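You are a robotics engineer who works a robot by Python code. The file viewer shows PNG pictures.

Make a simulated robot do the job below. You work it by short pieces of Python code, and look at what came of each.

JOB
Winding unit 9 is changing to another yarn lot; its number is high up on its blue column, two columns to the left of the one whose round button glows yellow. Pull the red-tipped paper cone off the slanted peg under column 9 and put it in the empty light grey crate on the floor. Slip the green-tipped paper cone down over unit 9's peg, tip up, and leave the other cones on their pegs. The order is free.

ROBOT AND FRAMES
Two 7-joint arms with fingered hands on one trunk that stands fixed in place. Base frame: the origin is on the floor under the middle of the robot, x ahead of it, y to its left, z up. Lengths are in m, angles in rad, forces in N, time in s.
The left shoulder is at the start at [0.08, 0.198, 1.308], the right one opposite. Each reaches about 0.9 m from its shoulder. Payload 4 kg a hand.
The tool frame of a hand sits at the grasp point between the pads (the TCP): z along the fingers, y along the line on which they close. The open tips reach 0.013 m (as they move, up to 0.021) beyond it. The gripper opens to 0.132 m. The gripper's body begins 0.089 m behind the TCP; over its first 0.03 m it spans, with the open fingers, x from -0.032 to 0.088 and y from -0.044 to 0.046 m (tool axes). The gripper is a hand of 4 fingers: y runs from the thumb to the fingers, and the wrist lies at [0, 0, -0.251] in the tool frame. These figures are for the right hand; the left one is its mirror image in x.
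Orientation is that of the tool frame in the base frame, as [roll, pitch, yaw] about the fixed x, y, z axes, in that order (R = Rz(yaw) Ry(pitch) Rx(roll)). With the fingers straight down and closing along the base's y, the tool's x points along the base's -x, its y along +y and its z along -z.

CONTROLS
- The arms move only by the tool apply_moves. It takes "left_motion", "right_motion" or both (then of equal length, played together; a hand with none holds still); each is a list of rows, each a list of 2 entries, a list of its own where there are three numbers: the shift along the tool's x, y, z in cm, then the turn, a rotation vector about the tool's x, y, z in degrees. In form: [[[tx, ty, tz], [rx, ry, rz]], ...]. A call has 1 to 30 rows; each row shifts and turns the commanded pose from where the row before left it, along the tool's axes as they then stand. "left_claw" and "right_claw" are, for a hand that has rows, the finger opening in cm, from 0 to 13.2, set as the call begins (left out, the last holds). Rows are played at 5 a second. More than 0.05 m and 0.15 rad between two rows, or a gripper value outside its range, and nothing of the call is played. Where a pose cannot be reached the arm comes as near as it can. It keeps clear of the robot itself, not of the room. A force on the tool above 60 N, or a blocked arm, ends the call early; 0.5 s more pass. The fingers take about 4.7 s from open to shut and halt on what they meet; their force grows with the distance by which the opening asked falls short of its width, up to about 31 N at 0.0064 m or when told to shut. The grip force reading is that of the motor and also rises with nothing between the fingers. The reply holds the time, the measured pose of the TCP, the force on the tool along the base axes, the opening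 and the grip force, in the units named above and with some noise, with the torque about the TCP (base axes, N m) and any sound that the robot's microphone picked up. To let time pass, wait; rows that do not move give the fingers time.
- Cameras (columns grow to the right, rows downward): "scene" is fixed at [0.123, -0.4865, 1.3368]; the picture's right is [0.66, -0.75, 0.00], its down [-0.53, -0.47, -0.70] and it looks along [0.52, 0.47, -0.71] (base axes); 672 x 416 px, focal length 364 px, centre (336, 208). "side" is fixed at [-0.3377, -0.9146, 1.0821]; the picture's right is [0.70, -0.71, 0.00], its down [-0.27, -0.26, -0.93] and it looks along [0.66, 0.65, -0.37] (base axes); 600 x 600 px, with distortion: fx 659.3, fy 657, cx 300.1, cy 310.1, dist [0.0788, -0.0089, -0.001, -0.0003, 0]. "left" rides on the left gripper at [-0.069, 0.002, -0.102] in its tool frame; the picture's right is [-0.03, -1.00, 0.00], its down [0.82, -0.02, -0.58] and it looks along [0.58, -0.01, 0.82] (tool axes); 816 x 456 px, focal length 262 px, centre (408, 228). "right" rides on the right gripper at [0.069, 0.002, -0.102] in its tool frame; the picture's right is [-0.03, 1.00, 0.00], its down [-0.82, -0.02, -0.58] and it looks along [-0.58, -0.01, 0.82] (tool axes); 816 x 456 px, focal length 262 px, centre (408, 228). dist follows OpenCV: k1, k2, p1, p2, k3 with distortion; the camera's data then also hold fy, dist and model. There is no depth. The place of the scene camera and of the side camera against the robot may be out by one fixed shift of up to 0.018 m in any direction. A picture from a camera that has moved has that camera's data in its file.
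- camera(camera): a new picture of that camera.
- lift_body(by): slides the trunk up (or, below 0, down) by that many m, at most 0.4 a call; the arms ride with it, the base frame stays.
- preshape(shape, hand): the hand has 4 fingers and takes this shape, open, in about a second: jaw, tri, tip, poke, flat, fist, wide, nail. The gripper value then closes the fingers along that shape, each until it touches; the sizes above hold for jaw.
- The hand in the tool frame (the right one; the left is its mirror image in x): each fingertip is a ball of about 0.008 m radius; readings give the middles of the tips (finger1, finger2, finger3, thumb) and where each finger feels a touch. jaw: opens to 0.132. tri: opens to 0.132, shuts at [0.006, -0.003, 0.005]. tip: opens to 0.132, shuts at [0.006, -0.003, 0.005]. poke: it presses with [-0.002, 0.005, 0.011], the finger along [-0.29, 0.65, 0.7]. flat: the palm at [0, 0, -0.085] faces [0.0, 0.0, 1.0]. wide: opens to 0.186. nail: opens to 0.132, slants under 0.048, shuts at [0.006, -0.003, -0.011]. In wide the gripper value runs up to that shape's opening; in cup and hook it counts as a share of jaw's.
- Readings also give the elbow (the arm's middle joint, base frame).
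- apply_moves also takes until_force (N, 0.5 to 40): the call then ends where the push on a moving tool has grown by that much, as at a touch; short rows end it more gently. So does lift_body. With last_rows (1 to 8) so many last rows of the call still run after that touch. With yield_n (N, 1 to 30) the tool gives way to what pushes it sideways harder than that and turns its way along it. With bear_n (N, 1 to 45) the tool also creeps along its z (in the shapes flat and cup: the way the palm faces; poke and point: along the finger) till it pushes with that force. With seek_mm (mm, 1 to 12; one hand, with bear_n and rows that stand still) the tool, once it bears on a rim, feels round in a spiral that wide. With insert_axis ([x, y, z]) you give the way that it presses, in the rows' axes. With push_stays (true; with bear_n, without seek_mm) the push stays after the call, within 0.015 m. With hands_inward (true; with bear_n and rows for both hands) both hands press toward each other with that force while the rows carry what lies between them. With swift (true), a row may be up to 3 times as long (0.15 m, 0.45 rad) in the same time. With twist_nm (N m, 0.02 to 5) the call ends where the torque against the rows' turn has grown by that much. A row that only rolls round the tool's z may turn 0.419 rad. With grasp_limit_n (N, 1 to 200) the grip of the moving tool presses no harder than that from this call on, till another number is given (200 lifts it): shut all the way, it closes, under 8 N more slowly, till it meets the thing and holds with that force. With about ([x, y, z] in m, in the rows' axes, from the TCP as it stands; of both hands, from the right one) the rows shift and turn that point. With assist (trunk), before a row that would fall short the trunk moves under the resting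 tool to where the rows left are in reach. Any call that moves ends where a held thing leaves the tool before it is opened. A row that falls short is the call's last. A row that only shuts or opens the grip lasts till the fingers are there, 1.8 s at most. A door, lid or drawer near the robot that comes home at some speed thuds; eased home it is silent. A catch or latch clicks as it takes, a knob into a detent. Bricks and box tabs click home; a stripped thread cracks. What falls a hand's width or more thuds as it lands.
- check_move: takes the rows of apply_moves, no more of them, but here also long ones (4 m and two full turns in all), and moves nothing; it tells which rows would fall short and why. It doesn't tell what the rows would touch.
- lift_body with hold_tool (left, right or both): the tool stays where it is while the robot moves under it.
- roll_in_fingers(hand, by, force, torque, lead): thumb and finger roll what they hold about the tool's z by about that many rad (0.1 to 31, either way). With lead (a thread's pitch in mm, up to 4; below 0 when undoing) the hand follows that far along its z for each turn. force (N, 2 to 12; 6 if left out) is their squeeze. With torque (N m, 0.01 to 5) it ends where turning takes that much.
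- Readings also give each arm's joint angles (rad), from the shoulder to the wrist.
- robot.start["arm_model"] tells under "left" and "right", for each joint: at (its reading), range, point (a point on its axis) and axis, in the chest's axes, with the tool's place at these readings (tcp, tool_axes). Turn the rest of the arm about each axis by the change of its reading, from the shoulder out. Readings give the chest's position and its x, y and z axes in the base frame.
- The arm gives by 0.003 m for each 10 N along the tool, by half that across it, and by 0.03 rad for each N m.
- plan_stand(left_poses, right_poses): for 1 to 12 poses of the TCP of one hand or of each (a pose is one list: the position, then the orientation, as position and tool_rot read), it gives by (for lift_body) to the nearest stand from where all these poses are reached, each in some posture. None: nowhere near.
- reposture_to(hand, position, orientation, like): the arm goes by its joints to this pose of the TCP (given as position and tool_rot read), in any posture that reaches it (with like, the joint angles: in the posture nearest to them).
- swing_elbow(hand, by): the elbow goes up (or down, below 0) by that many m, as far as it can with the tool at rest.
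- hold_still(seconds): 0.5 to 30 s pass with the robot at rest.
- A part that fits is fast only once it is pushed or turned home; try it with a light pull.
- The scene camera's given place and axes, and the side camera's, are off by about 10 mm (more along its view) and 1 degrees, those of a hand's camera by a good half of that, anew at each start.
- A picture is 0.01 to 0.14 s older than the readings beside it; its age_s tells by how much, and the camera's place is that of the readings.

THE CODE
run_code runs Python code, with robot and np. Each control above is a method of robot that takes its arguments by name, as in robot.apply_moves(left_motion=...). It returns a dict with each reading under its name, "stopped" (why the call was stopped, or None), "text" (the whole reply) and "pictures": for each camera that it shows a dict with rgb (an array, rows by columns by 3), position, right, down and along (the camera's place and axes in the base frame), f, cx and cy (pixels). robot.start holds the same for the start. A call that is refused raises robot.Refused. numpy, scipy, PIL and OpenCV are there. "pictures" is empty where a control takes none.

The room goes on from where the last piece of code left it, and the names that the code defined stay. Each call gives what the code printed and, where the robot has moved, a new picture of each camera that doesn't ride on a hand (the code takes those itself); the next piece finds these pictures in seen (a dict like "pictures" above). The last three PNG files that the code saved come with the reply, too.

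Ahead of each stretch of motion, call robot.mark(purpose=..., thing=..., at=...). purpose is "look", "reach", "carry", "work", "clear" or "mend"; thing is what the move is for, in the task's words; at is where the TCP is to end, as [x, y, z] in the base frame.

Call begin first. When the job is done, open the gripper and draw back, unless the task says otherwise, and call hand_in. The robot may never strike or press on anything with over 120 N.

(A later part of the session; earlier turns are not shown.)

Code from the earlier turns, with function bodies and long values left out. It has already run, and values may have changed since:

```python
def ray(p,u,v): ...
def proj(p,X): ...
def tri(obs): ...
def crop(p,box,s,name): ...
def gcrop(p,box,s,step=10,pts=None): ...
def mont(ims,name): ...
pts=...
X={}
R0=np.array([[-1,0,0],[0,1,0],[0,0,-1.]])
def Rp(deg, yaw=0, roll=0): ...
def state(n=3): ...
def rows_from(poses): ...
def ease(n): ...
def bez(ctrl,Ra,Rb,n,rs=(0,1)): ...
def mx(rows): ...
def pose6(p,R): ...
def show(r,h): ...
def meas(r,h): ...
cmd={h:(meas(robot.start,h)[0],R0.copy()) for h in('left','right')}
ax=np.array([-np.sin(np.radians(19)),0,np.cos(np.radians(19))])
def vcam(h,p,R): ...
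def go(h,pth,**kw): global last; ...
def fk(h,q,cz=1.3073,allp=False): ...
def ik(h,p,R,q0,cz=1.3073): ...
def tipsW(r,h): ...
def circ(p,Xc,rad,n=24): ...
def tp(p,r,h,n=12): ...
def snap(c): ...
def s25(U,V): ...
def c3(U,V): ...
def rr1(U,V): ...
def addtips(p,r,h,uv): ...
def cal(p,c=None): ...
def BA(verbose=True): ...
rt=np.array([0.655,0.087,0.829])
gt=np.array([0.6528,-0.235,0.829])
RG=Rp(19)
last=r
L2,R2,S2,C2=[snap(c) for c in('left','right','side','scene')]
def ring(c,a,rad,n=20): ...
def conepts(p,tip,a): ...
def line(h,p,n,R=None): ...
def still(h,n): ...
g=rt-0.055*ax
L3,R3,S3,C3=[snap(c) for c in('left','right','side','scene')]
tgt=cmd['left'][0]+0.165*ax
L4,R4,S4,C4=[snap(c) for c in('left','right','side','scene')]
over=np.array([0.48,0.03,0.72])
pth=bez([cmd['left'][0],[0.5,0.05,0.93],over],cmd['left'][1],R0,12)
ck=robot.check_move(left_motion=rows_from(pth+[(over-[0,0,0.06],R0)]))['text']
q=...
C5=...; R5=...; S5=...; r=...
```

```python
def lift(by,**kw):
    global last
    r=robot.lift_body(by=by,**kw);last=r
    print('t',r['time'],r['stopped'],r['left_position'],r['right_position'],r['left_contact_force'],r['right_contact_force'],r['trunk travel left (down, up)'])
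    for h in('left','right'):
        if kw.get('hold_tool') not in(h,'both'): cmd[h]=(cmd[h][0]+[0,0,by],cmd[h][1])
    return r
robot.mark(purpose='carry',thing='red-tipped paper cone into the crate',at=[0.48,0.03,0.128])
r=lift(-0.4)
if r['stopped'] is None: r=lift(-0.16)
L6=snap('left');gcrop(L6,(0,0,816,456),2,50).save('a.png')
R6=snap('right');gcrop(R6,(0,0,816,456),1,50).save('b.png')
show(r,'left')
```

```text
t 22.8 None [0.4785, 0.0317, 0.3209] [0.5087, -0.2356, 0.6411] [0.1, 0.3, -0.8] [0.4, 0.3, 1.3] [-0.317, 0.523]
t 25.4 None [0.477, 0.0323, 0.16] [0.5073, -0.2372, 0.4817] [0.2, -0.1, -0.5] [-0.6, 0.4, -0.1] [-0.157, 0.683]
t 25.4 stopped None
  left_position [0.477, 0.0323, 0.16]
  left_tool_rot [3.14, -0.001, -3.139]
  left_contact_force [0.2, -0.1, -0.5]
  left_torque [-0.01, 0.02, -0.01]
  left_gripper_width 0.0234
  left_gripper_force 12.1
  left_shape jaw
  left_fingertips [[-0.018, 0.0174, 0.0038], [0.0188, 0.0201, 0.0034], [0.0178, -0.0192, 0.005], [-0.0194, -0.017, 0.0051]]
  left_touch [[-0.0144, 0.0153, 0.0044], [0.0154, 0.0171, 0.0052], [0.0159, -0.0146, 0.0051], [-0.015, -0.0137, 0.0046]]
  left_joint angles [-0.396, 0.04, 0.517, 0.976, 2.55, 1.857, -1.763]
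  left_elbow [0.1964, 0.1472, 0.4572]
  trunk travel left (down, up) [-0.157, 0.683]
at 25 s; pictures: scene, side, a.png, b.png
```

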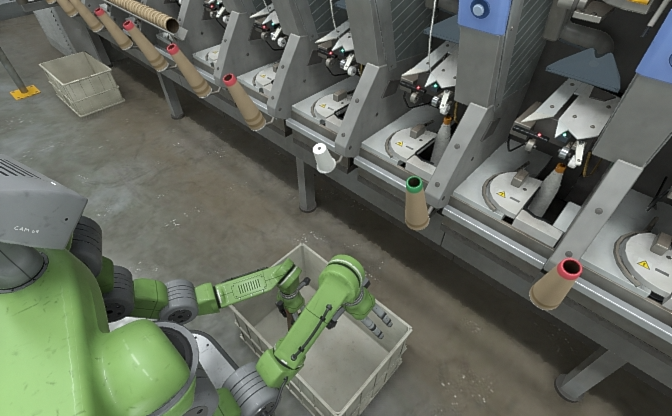

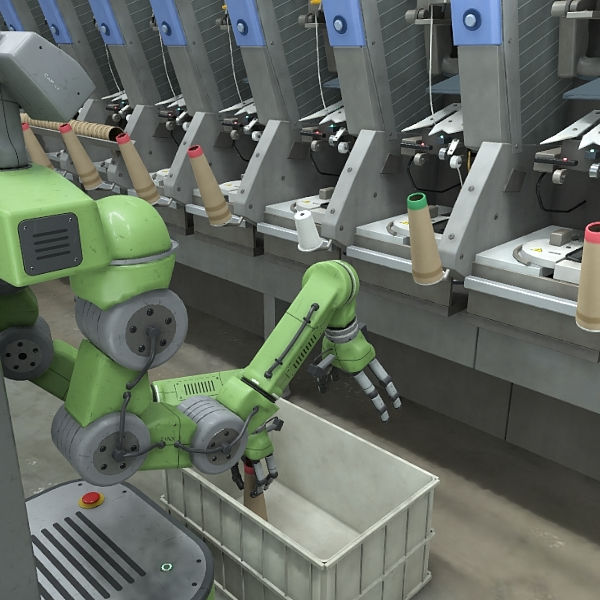

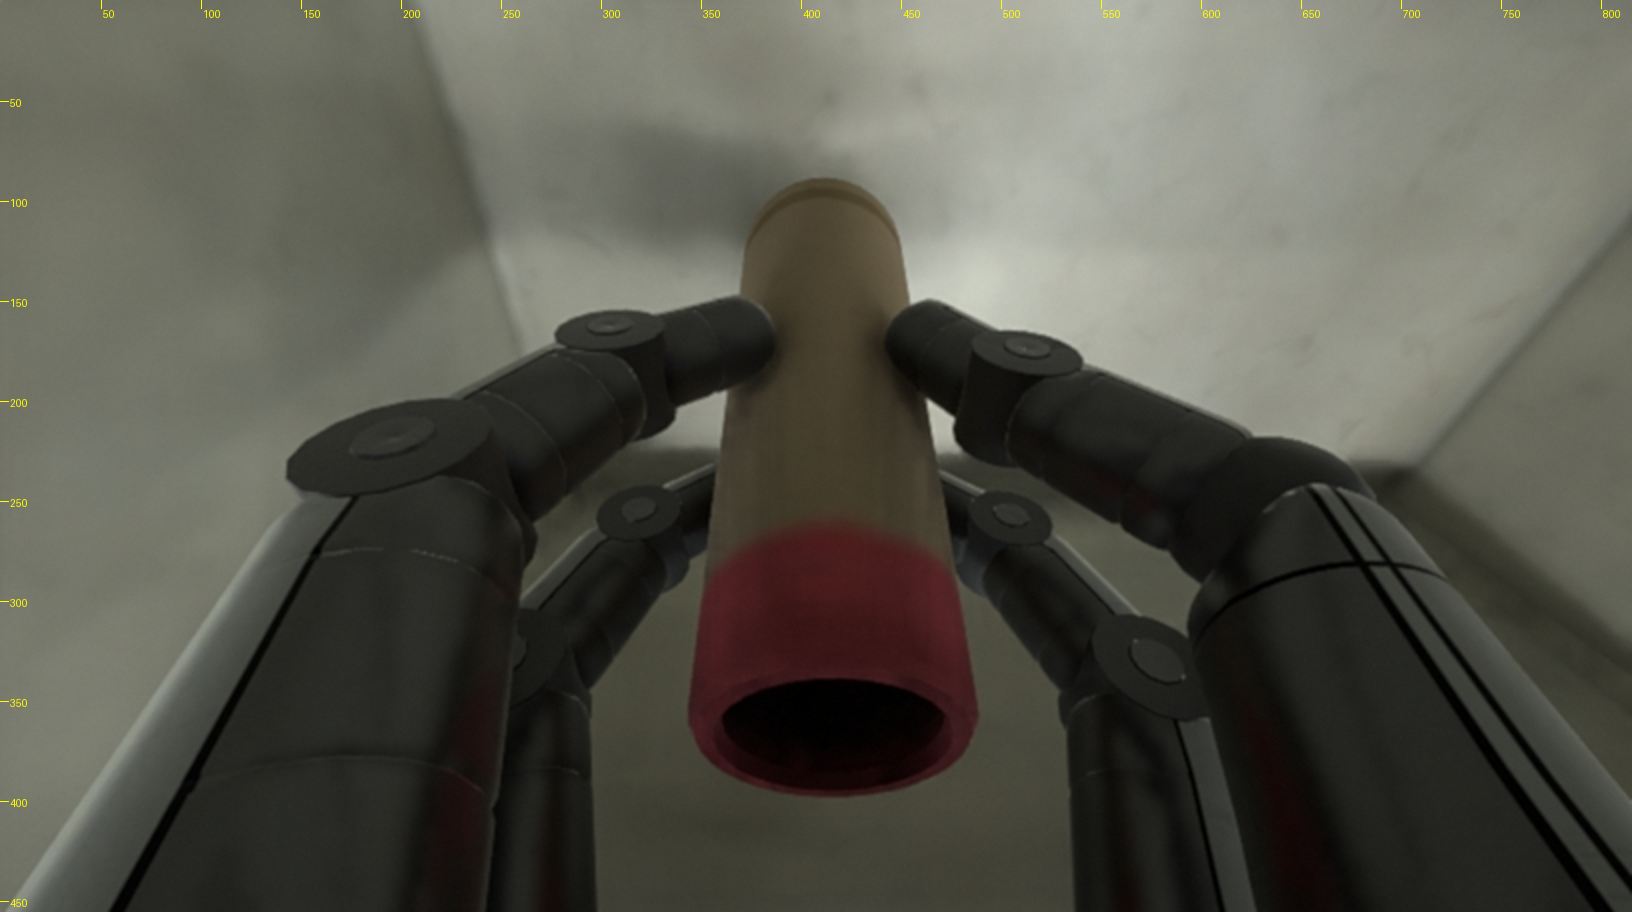

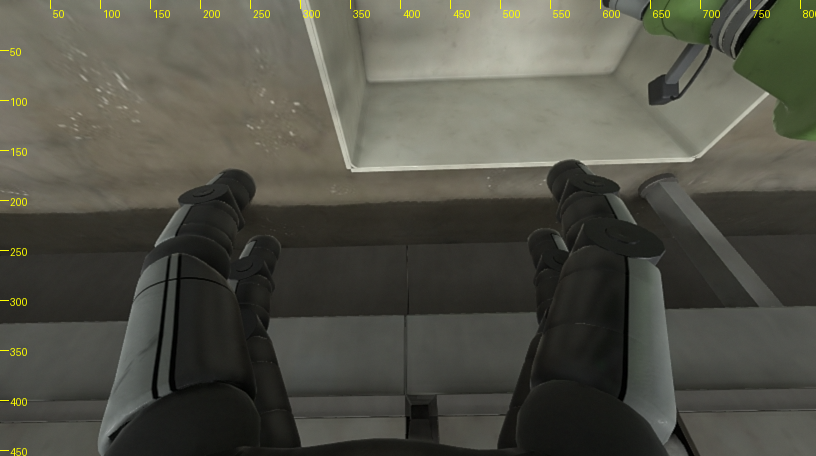

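```python
p0=cmd['left'][0]
pth=[(p0-[0,0,0.004*i],R0) for i in range(12)]
r=go('left',pth,until_force=2.5)
print(r['text'][:200])
L7=snap('left');gcrop(L7,(208,0,608,456),2,50).save('a.png')
```

```text
rows (np.float64(0.40000000000000036), np.float64(0.0), 11)
t 28.4 stopped stopped in row 11 (left hand): the force on the tool changed by as much as was asked; the commanded pose now lies on the row's line, as far along as the tool got
  left_position [0.4782, 0.0312, 0.1196]
  left_tool_rot [3.14, -0.003, -3.139]
  left_contact_force [-0.2, -0.7, 0.4]
  left_torque [-0.01, -0.02, 0.01]
  left_gripper_width 0.0234
  left_gripper_force 12.1
  left_shape jaw
  left_fingertips [[-0.018, 0.0174, 0.0038], [0.0188, 0.0201, 0.0034], [0.0178, -0.0192, 0.005], [-0.0194, -0.017, 0.0051]]
  left_touch [[-0.0145, 0.0153, 0.0051], [0.0144, 0.0154, 0.0047], [0.0149, -0.0159, 0.0046], [-0.015, -0.0146, 0.0049]]
  left_joint angles [-0.396, 0.119, 0.401, 0.89, 2.627, 1.691, -1.686]
  left_elbow [0.202, 0.1455, 0.4547]
  left joints allow a turn about the tool's z of [1.396, -4.712]
  trunk travel left (down, up) [-0.16, 0.68]
  err [-0.0018  0.0012  0.0036] [-0.091   0.172  -0.1484]
time: 28.4
left_position: [0.4782, 0.0312, 0.1196]
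left_tool_rot: [3.14, -0.003, -3.139]
left_contact_force: [-0.2, -0.7, 0.4]
left_torque: [-0.01, -0.02, 0.01]
left_gripper_width: 0.0234
left_gripper
at 28 s; pictures: scene, side, a.png
```

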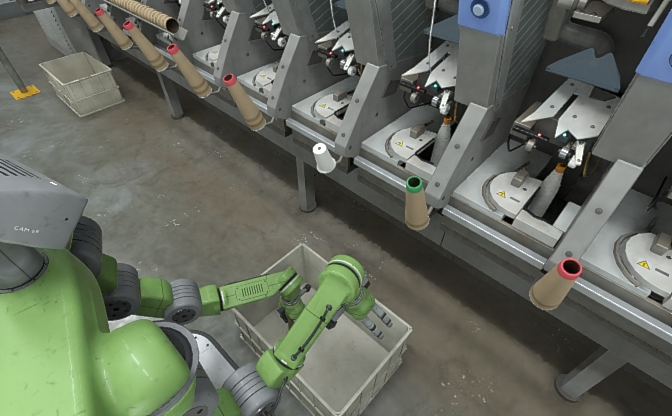

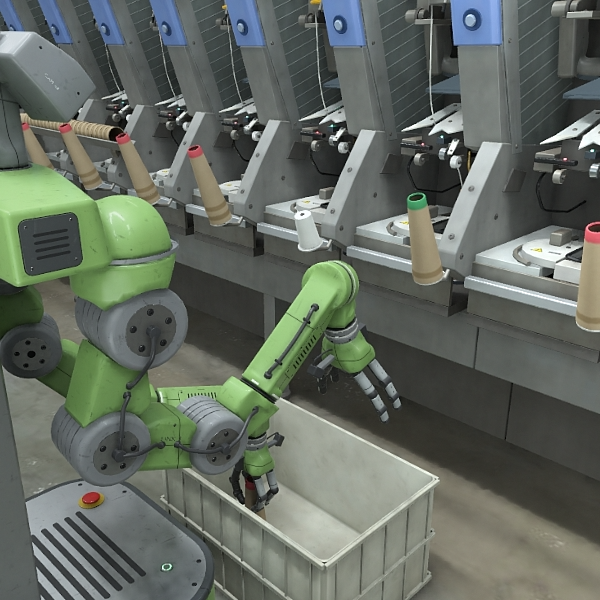

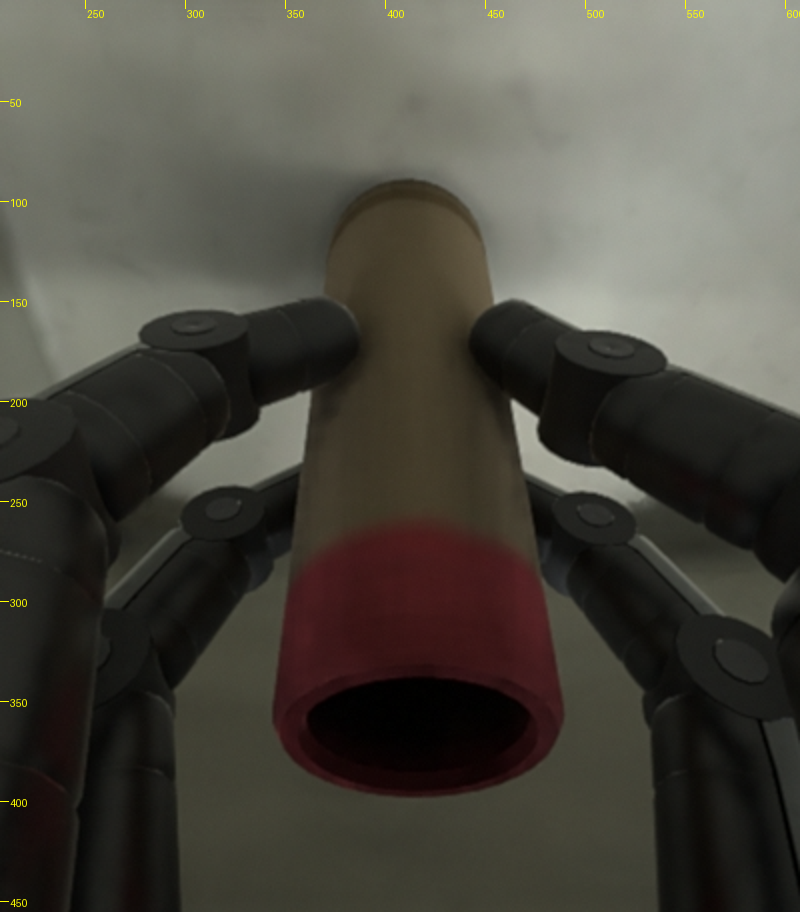

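```python
for dz in(0.3,0.36,0.4):
    cz=1.3073-0.557+dz;q=np.array(last['right_joint angles']);print(dz)
    for t,d in((gt,0.03),(gt,-0.055),(gt,0.06),(rt,0.06),(rt,-0.06)):
        q,e=ik('right',t+d*ax,RG,q,cz);print('  ',q,round(e,4),fk('right',q,cz,True)[2][3])
robot.mark(purpose='clear',thing='red-tipped paper cone in the crate',at=[0.478,0.031,0.5])
r=go('left',still('left',1),left_claw=6.5)
if r['left_gripper_width']>0.055:
    r=lift(0.38)
L8=snap('left');R8=snap('right')
mont([gcrop(L8,(0,0,816,456),1,50),gcrop(R8,(0,0,816,456),1,50,pts=conepts(R8,gt,ax))],'a.png')
```

```text
0.3
   [0.0779 0.3878 1.0699 0.8679 2.0612 2.6526 0.4005] 0.0 [ 0.315  -0.2158  0.912 ]
   [0.0737 0.4081 0.8095 0.9521 2.3058 2.3292 0.6471] 0.0 [ 0.3174 -0.2149  0.8722]
   [0.0796 0.3611 1.2772 0.6856 2.0654 2.6484 0.4027] 0.0 [ 0.3051 -0.2154  0.9408]
   [-0.542   0.7788  0.8065  0.6267  1.9914  2.4823  1.0555] 0.0 [ 0.3258 -0.0503  0.9696]
   [-0.5076  0.7889  0.5135  0.6739  2.2791  2.0749  1.3342] 0.0 [ 0.3353 -0.0562  0.9225]
0.36
   [0.078  0.2971 0.964  0.9813 2.2102 2.4656 0.5479] 0.0 [ 0.3008 -0.2147  0.9332]
   [0.0737 0.3474 0.728  0.9786 2.4268 2.1376 0.7658] 0.0 [ 0.3028 -0.2139  0.9046]
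   [0.0796 0.2533 1.155  0.8538 2.1802 2.5059 0.5164] 0.0 [ 0.2943 -0.2145  0.9564]
   [-0.542   0.6639  0.759   0.7165  2.0944  2.3459  1.1679] 0.0 [ 0.3168 -0.0557  0.9893]
   [-0.5077  0.741   0.4444  0.6755  2.3683  1.9086  1.4407] 0.0 [ 0.3282 -0.0601  0.957 ]
0.4
   [0.078  0.2461 0.9072 1.0164 2.3073 2.3291 0.6436] 0.0 [ 0.2898 -0.2138  0.9526]
   [0.0737 0.3191 0.6796 0.9662 2.5021 2.0031 0.8392] 0.0 [ 0.2942 -0.2132  0.9305]
   [0.0796 0.1998 1.075  0.9298 2.2639 2.3926 0.599 ] 0.0 [ 0.2852 -0.2138  0.9715]
   [-0.542   0.6052  0.7189  0.754   2.1662  2.2418  1.2479] 0.0 [ 0.3102 -0.0596  1.0065]
   [-0.5077  0.7321  0.3846  0.654   2.4267  1.7853  1.514 ] 0.0 [ 0.3251 -0.0619  0.9844]
rows (np.float64(0.0), np.float64(0.0), 1)
t 30.4 stopped None
  left_position [0.4786, 0.0311, 0.1192]
  left_tool_rot [3.14, -0.003, -3.139]
  left_contact_force [0.0, 0.0, -1.2]
  left_mean force [0.13, 0.04, -0.18]
  left_torque [-0.02, 0.04, 0.0]
  left_gripper_width 0.0644
  left_gripper_force 0.1
  left_shape jaw
  left_fingertips [[-0.0181, 0.0402, 0.0049], [0.0181, 0.0409, 0.0047], [0.0177, -0.0409, 0.0046], [-0.0191, -0.0402, 0.0049]]
  left_joint angles [-0.396, 0.122, 0.4, 0.887, 2.628, 1.688, -1.686]
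  left_elbow [0.2046, 0.1457, 0.4566]
  left joints allow a turn about the tool's z of [1.396, -4.712]
  trunk travel left (down, up) [-0.16, 0.68]
  err [ 0.0004 -0.0001 -0.0004] [0. 0. 0.]
t 35.4 None [0.4769, 0.0317, 0.4986] [0.509, -0.2369, 0.8599] [-0.1, -0.6, 0.0] [0.1, 0.3, -0.6] [-0.54, 0.3]
at 35 s; pictures: scene, side, a.png
```

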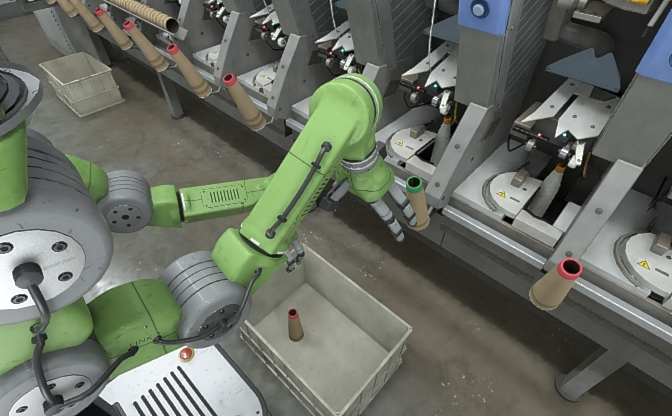

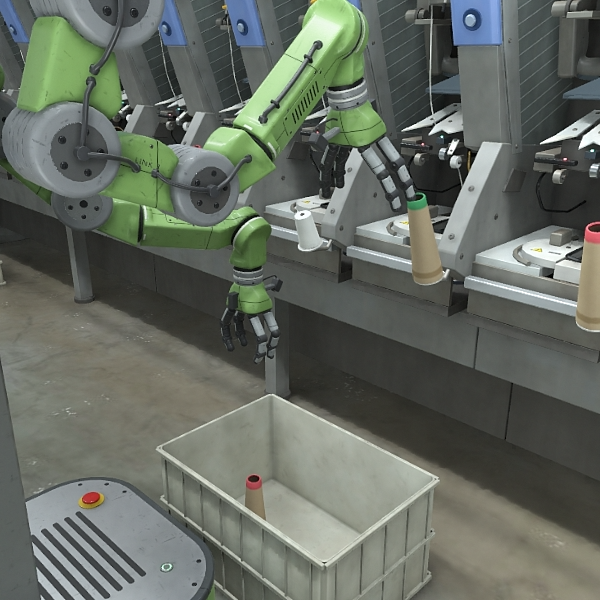

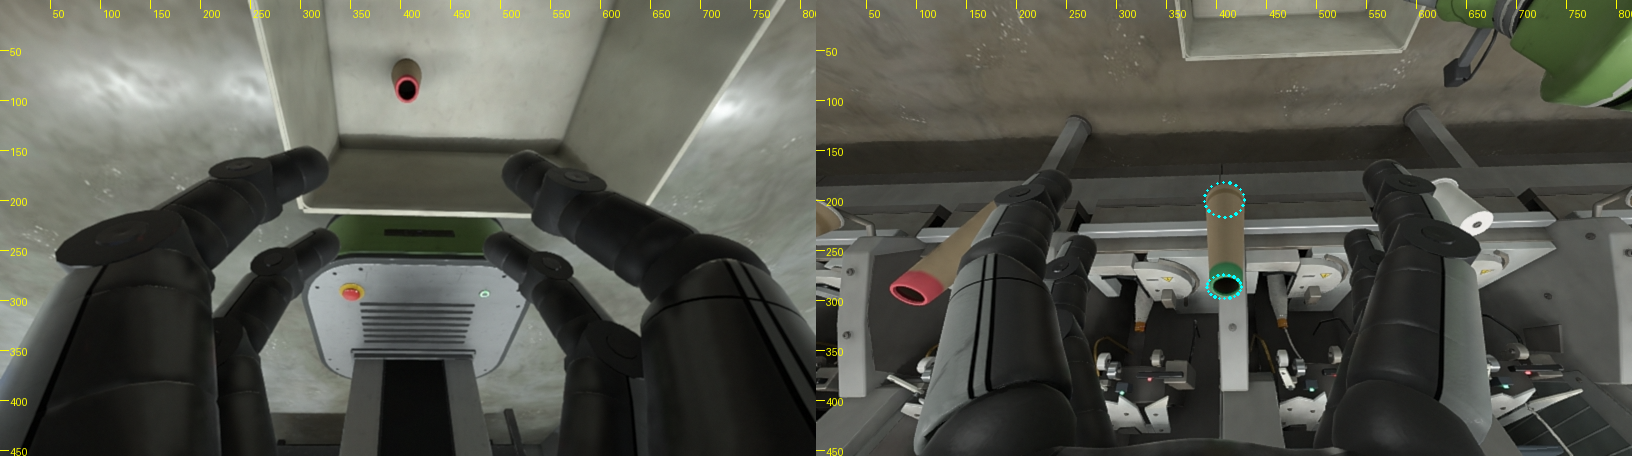

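```python
cmd['right']=(np.array([0.509,-0.2368,0.8605]),RG);cmd['left']=(np.array([0.478,0.0315,0.499]),R0)
pre=gt+0.025*ax
pr=bez([cmd['right'][0],[0.57,-0.236,0.885],pre+0.05*ax,pre],RG,RG,11)
pl=bez([cmd['left'][0],[0.40,0.26,0.52]],R0,R0,11)
ext=[(gt-0.055*ax,RG),(gt+0.05*ax,RG),(rt+0.05*ax,RG),(rt-0.06*ax,RG)]
ck=robot.check_move(left_motion=rows_from(pl+[pl[-1]]*4),right_motion=rows_from(pr+ext))['text'];print(ck)
print(np.array([p for p,_ in pr]))
if ck.startswith('every'):
    robot.mark(purpose='reach',thing='green-tipped paper cone',at=(gt-0.055*ax).tolist())
    r=robot.apply_moves(left_motion=rows_from(pl),right_motion=rows_from(pr),right_claw=6.8)
    last=r;r9=r;cmd['left']=pl[-1];cmd['right']=pr[-1];show(r,'right');print(pre)
    R9,S9,C9=[snap(c) for c in('right','side','scene')]
    def conepts(p,tip,a): return [proj(cal(p),x) for x in ring(tip,a,0.0155)+ring(tip-0.173*a,a,0.0295)]
    gcrop(R9,(208,60,608,360),3,20,pts=conepts(R9,gt,ax)+tp(cal(R9),r,'right',20)).save('a.png')
    mont([gcrop(S9,(360,130,480,300),5,20,pts=conepts(S9,gt,ax)+tp(cal(S9),r,'right')),gcrop(C9,(360,120,470,250),6,20,pts=conepts(C9,gt,ax)+tp(cal(C9),r,'right'))],'b.png')
    mont([gcrop(R9,(650,70,790,180),6,20),gcrop(R8,(605,170,690,245),8,10),gcrop(R8,(380,175,440,310),5,10)],'c.png')
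```

```text
every row is in reach
left fingertips at the last pose, as now bent (base frame): [[0.418, 0.3, 0.515], [0.382, 0.301, 0.515], [0.382, 0.22, 0.515], [0.419, 0.22, 0.515]]
right fingertips at the last pose, as now bent (base frame): [[0.66, 0.162, 0.764], [0.694, 0.161, 0.775], [0.693, 0.013, 0.775], [0.659, 0.014, 0.763]]
[[ 0.509  -0.2368  0.8605]
 [ 0.5157 -0.2367  0.8631]
 [ 0.5261 -0.2366  0.8671]
 [ 0.5397 -0.2364  0.8719]
 [ 0.5555 -0.2362  0.8768]
 [ 0.5729 -0.2359  0.881 ]
 [ 0.5911 -0.2356  0.8834]
 [ 0.609  -0.2354  0.8827]
 [ 0.6247 -0.2352  0.8775]
 [ 0.6358 -0.2351  0.8686]
 [ 0.6419 -0.235   0.8593]
 [ 0.6447 -0.235   0.8526]]
t 38.0 stopped None
  right_position [0.6435, -0.2337, 0.8538]
  right_tool_rot [3.141, 0.334, 3.138]
  right_contact_force [-0.1, 0.4, 0.0]
  right_torque [0.01, -0.01, -0.04]
  right_gripper_width 0.0684
  right_gripper_force 0.1
  right_shape jaw
  right_fingertips [[0.0181, 0.0425, 0.0049], [-0.0182, 0.0418, 0.0045], [-0.0174, -0.0427, 0.005], [0.0178, -0.0424, 0.0053]]
  right_joint angles [0.077, 0.26, 0.941, 1.0, 2.278, 2.374, 0.618]
  right_elbow [0.2914, -0.2142, 0.9394]
  right joints allow a turn about the tool's z of [2.618, -3.84]
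  trunk travel left (down, up) [-0.54, 0.3]
[ 0.6447 -0.235   0.8526]
at 38 s; pictures: scene, side, a.png, b.png, c.png
```

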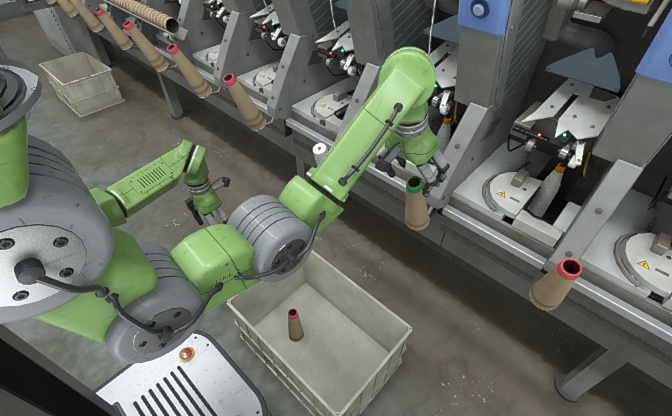

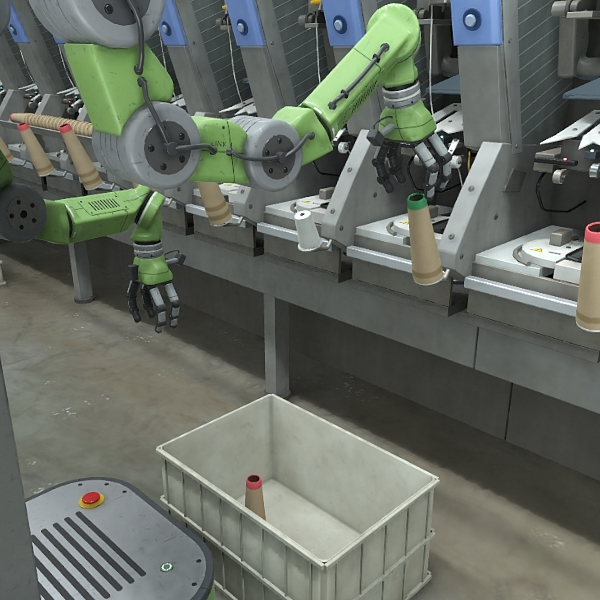

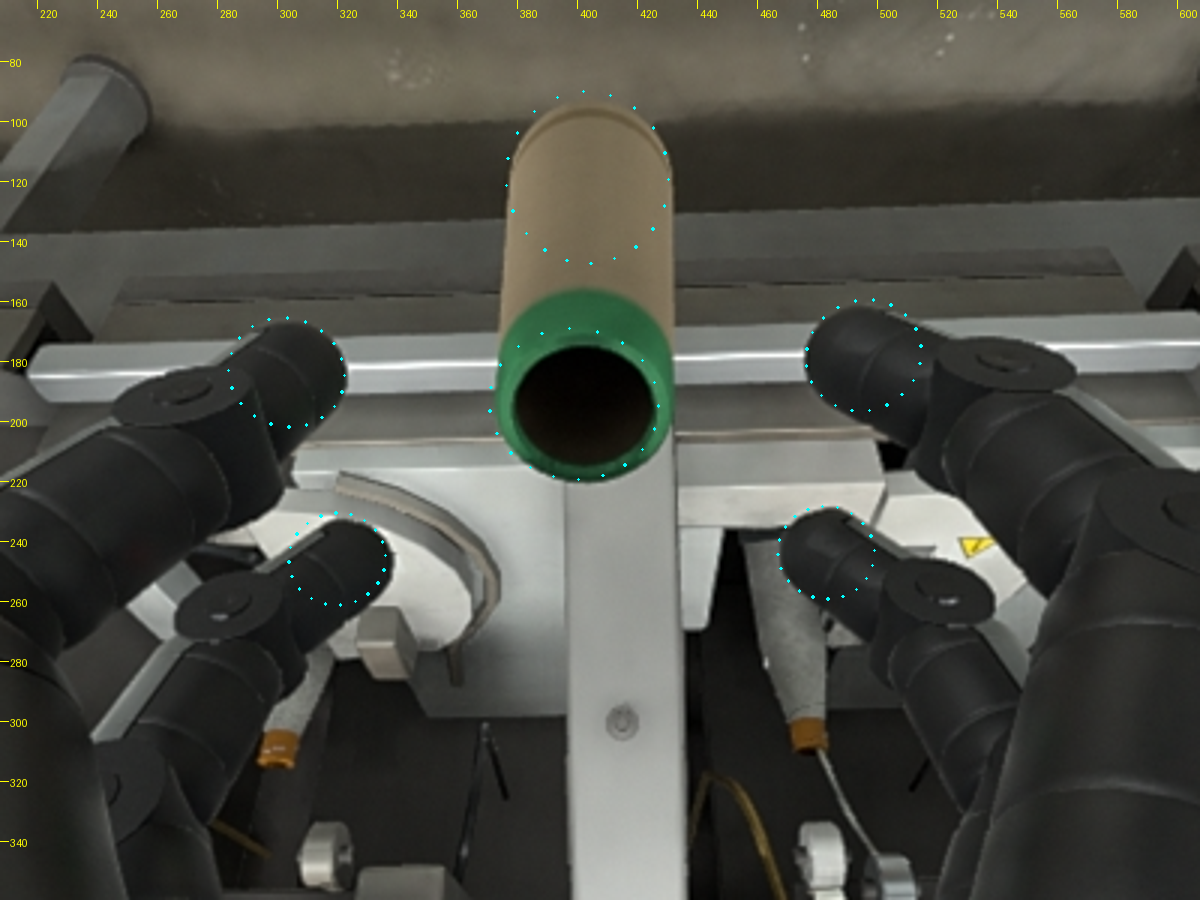

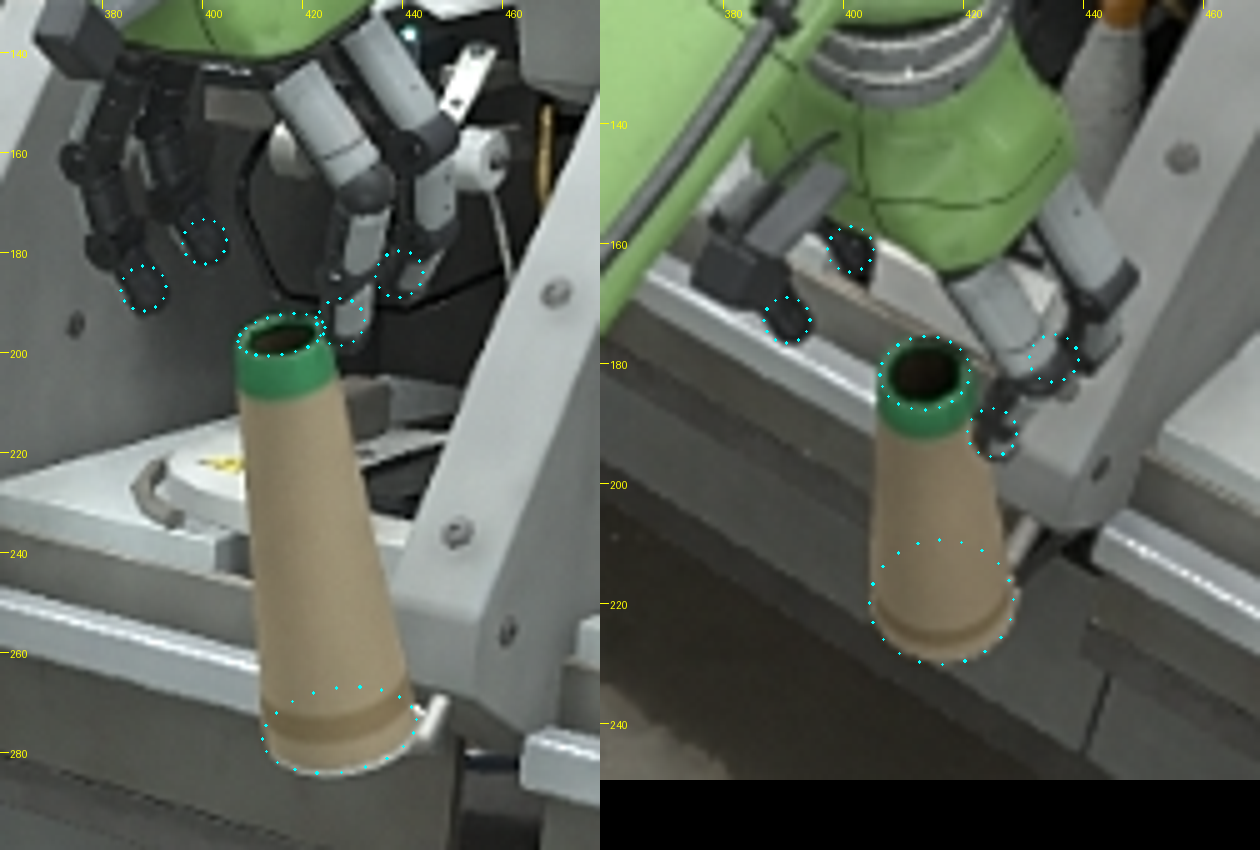

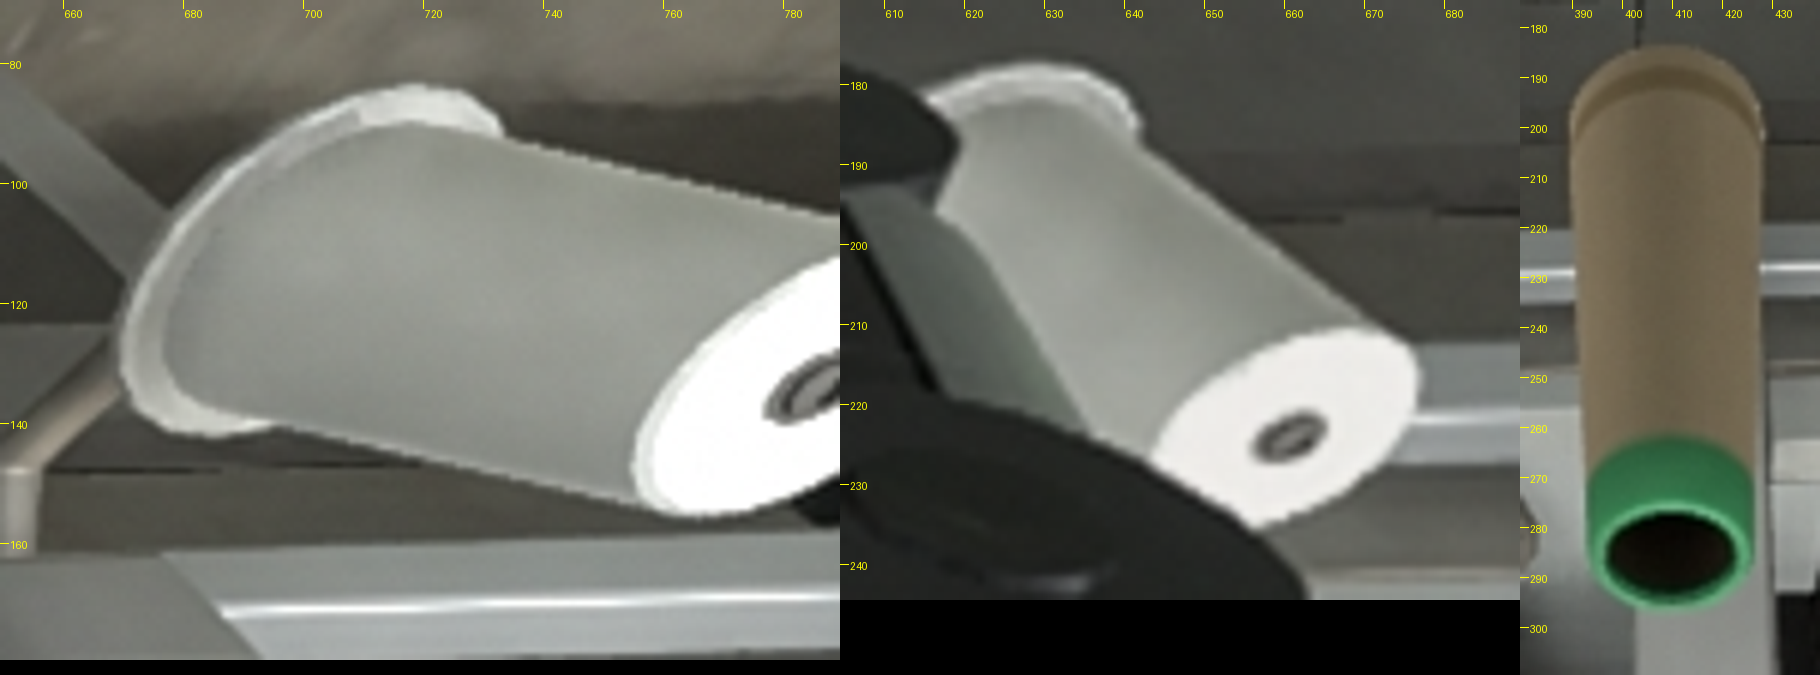

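```python
pts['peg']=[(S5,301.6,213.8),(C5,318.8,147.9),(R5,598.8,137.2),(R8,660.6,224),(R9,785.5,134)]
pts['gtip']+= [(R8,409.7,285.2),(R9,402.3,194.5),(R2,407.7,162.7)]
pts['rtip']+= [(L2,411.5,184)]
pts['bolt_g']+=[(R9,414.8,300),(R2,412,183.7)]
pts['bolt_g2']+=[(R2,413.5,234.5)]
addtips(R9,r9,'right',[(495.3,180),(483,244),(322,248),(303.7,185)])
BA(False)
for k in('peg','gtip','rtip','gbase','rbase'):print(k,X[k],[round(float(np.linalg.norm(proj(cal(p),X[k])-(u,v))),1) for p,u,v in pts[k]])
def axd(d): return np.array([-np.sin(np.radians(d)),0,np.cos(np.radians(d))])
a20=axd(20)
def pegpts(p,top,a,Lp=0.078): return [proj(cal(p),x) for x in ring(top-0.002*a,a,0.0185)+ring(top-Lp*a,a,0.029)]
mont([gcrop(R9,(650,70,816,170),5,20,pts=pegpts(R9,X['peg'],a20)),gcrop(R5,(550,100,620,160),8,10,pts=pegpts(R5,X['peg'],a20)),gcrop(S5,(280,200,340,260),8,pts=pegpts(S5,X['peg'],a20))],'c.png')
```

```text
side [ 0.0077  0.0045  0.0022  0.0046 -0.0069 -0.0006]
scene [ 0.0116  0.0151 -0.0142  0.0058 -0.0143 -0.0171]
right [0.0038 0.001  0.0002 0.0024 0.0012 0.0059]
left [-0.0033  0.0025  0.02   -0.0015  0.0039  0.0021]
[0.1, 0.2, 0.4, 0.4, 0.6, 0.4, 0.9, 1.0, 0.8, 0.7, 1.2, 0.3, 3.1, 1.0, 0.4, 2.7, 0.8, 0.5, 4.4, 1.2, 0.9, 0.3, 1.9, 0.5]
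peg [0.6883 0.0893 0.7384] [0.1, 0.4, 0.5, 1.0, 0.3]
gtip [ 0.6525 -0.2335  0.828 ] [0.6, 0.8, 0.6, 0.9, 0.2, 0.7]
rtip [0.6555 0.0866 0.8305] [0.5, 0.2, 0.1]
gbase [ 0.7113 -0.2342  0.6639] [0.2, 0.7, 0.3]
rbase [0.7135 0.0886 0.6637] [0.1, 0.6, 0.2]
at 38 s; pictures: c.png
```

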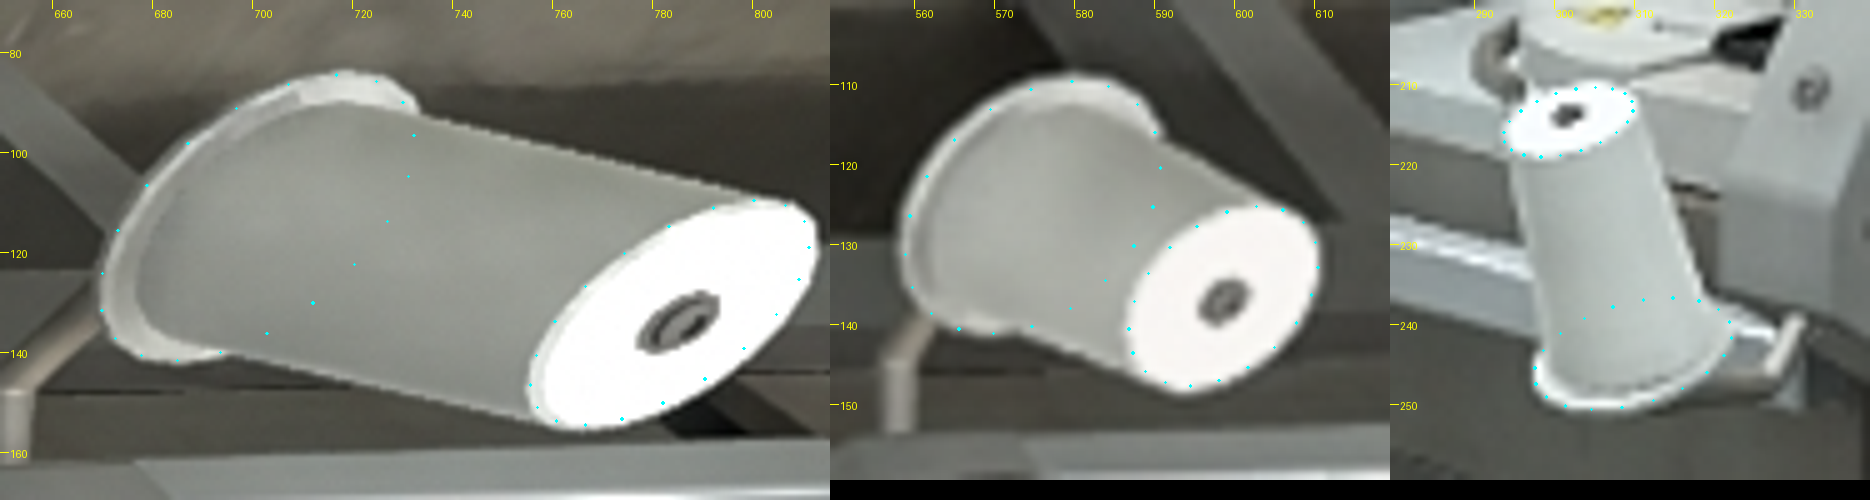

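```python
RG=Rp(19.85)
cmd['right']=(np.array([0.644,-0.2342,0.8533]),cmd['right'][1])
gt=X['gtip'].copy();peg=X['peg'].copy()
g=gt-0.055*a20+[0.0005,0,0]
robot.mark(purpose='reach',thing='green-tipped paper cone',at=g.tolist())
r=go('right',line('right',g,7,RG),right_claw=5.4)
if r['stopped'] is None:
    r=go('right',still('right',2),right_claw=0,grasp_limit_n=12)
R10=snap('right');r10=r
gcrop(R10,(208,40,608,456),2,20,pts=conepts(R10,gt,a20)).save('a.png')
```

```text
rows (np.float64(1.5420841189836656), np.float64(0.16008746355684753), 7)
t 39.8 stopped None
  right_position [0.6721, -0.232, 0.7755]
  right_tool_rot [-3.14, 0.348, 3.137]
  right_contact_force [0.2, -0.1, 0.3]
  right_torque [-0.03, -0.02, -0.01]
  right_gripper_width 0.0536
  right_gripper_force 0.0
  right_shape jaw
  right_fingertips [[0.0178, 0.0347, 0.005], [-0.0174, 0.0354, 0.0048], [-0.0184, -0.0348, 0.0054], [0.0177, -0.0354, 0.0052]]
  right_joint angles [0.07, 0.323, 0.684, 1.012, 2.473, 2.054, 0.82]
  right_elbow [0.294, -0.212, 0.9137]
  right joints allow a turn about the tool's z of [2.269, -3.84]
  trunk travel left (down, up) [-0.54, 0.3]
  err [ 0.0002  0.0015 -0.0008] [ 0.1808 -0.0887  0.2475]
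rows (np.float64(0.0), np.float64(0.0), 2)
t 41.6 stopped None
  right_position [0.672, -0.234, 0.7768]
  right_tool_rot [3.14, 0.351, 3.139]
  right_contact_force [-0.5, 0.1, 0.5]
  right_mean force [-0.12, 0.19, 0.16]
  right_torque [-0.01, 0.02, 0.03]
  right_gripper_width 0.0234
  right_gripper_force 8.2
  right_shape jaw
  right_fingertips [[0.018, 0.0199, 0.0045], [-0.0182, 0.0192, 0.005], [-0.0183, -0.0196, 0.0056], [0.019, -0.0187, 0.0056]]
  right_touch [[0.0148, 0.0161, 0.0051], [-0.0142, 0.016, 0.0043], [-0.014, -0.0154, 0.0049], [0.0145, -0.0145, 0.0054]]
  right_joint angles [0.072, 0.323, 0.684, 1.012, 2.475, 2.054, 0.819]
  right_elbow [0.2954, -0.2138, 0.909]
  right joints allow a turn about the tool's z of [2.269, -3.84]
  trunk travel left (down, up) [-0.54, 0.3]
  err [ 0.0001 -0.0005  0.0005] [-0.0405 -0.2609  0.1394]
at 42 s; pictures: scene, side, a.png
```

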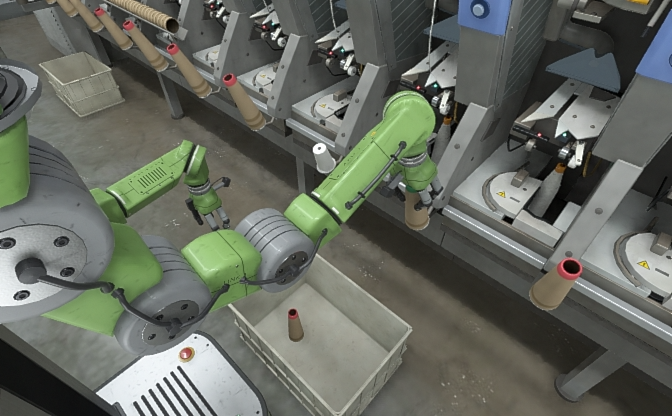

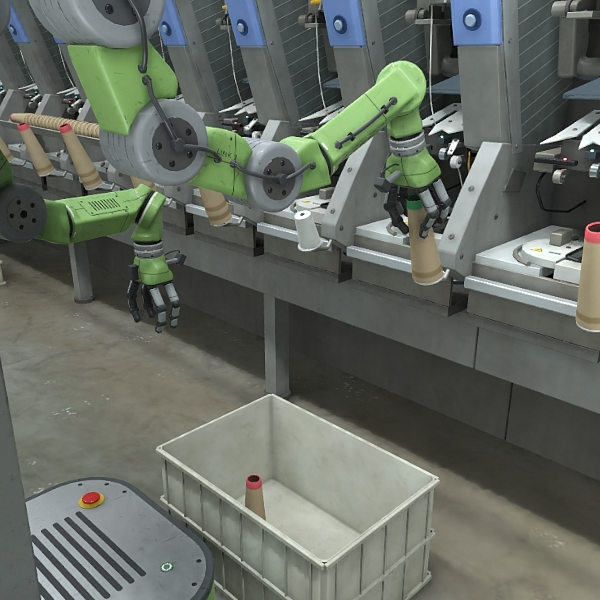

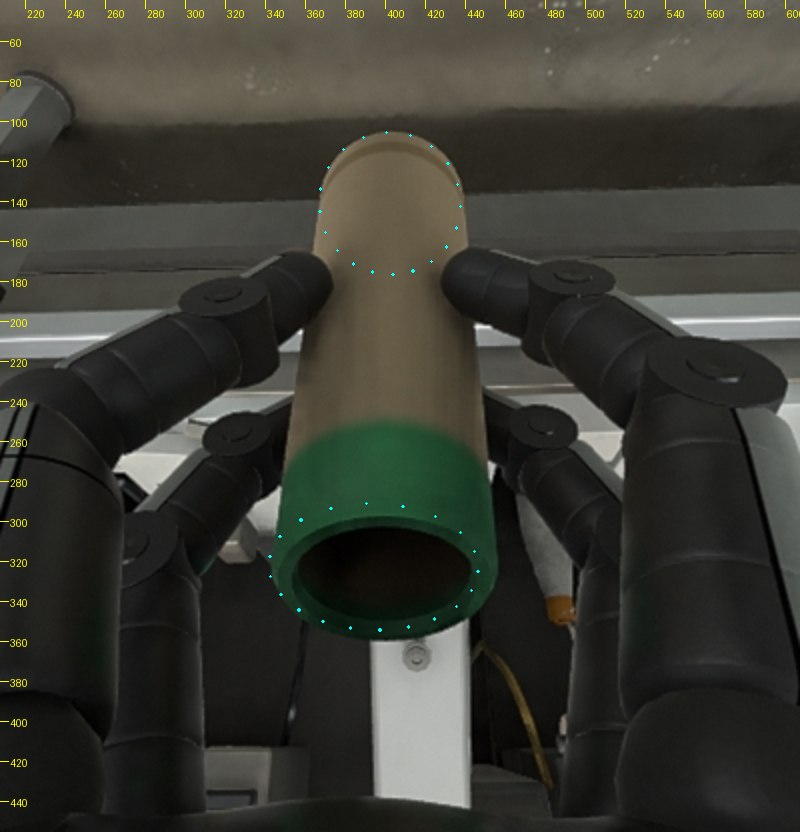

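```python
g0=cmd['right'][0];seat=peg+0.040*a20;hov=seat+0.098*a20
pth=[(g0+d*a20,RG) for d in(0,0.004,0.012,0.023,0.036,0.05,0.065,0.08,0.095)]
from math import comb
ctrl=np.array([g0+0.095*a20,g0+0.15*a20,seat+0.15*a20,hov])
u=np.linspace(0,1,400);B=sum(comb(3,i)*(u**i*(1-u)**(3-i))[:,None]*ctrl[i] for i in range(4))
s=np.r_[0,np.cumsum(np.linalg.norm(np.diff(B,axis=0),axis=1))]
w=np.array([1.6,1.9,2.3,2.7,3,3,3,3,3,2.8,2.5,2.1,1.6,1.1,0.6]);e=np.cumsum(w)/w.sum()*s[-1]
pth+=[(np.array([np.interp(t,s,B[:,j]) for j in range(3)]),RG) for t in e]
ck=robot.check_move(right_motion=rows_from(pth+[(seat-0.005*a20,RG)]))['text'];print(ck)
if ck.startswith('every'):
    robot.mark(purpose='carry',thing="green-tipped paper cone to unit 9's peg",at=hov.tolist())
    r=go('right',pth);r11=r
    R11,S11,C11=[snap(c) for c in('right','side','scene')]
    p,R=meas(r,'right');tipn=p-0.055*R[:,2]
    def both(pc): return conepts(pc,tipn,-R[:,2])+pegpts(pc,peg,a20)
    gcrop(R11,(308,50,508,380),4,20,pts=both(R11)).save('a.png')
    mont([gcrop(S11,(250,110,340,260),7,10,pts=both(S11)),gcrop(C11,(280,80,350,180),10,10,pts=both(C11))],'b.png')
```

```text
every row is in reach
right fingertips at the last pose, as now bent (base frame): [[0.662, 0.109, 0.762], [0.696, 0.108, 0.774], [0.696, 0.07, 0.774], [0.661, 0.07, 0.761]]
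rows (np.float64(3.0494810565775796), np.float64(0.0), 23)
t 47.4 stopped None
  right_position [0.6414, 0.0892, 0.8682]
  right_tool_rot [3.14, 0.351, 3.139]
  right_contact_force [0.2, 0.1, 0.1]
  right_torque [0.02, -0.01, -0.02]
  right_gripper_width 0.0234
  right_gripper_force 8.2
  right_shape jaw
  right_fingertips [[0.018, 0.0199, 0.0045], [-0.0182, 0.0192, 0.005], [-0.0183, -0.0196, 0.0056], [0.019, -0.0187, 0.0056]]
  right_touch [[0.0152, 0.0158, 0.0052], [-0.015, 0.0151, 0.0045], [-0.0141, -0.0147, 0.0055], [0.0146, -0.0155, 0.0065]]
  right_joint angles [-0.543, 0.649, 0.607, 0.853, 2.138, 2.265, 1.229]
  right_elbow [0.3122, -0.0572, 0.9788]
  right joints allow a turn about the tool's z of [1.92, -4.363]
  trunk travel left (down, up) [-0.54, 0.3]
  err [ 0.0003 -0.0001  0.0002] [-0.0405 -0.2609  0.1394]
at 47 s; pictures: scene, side, a.png, b.png
```

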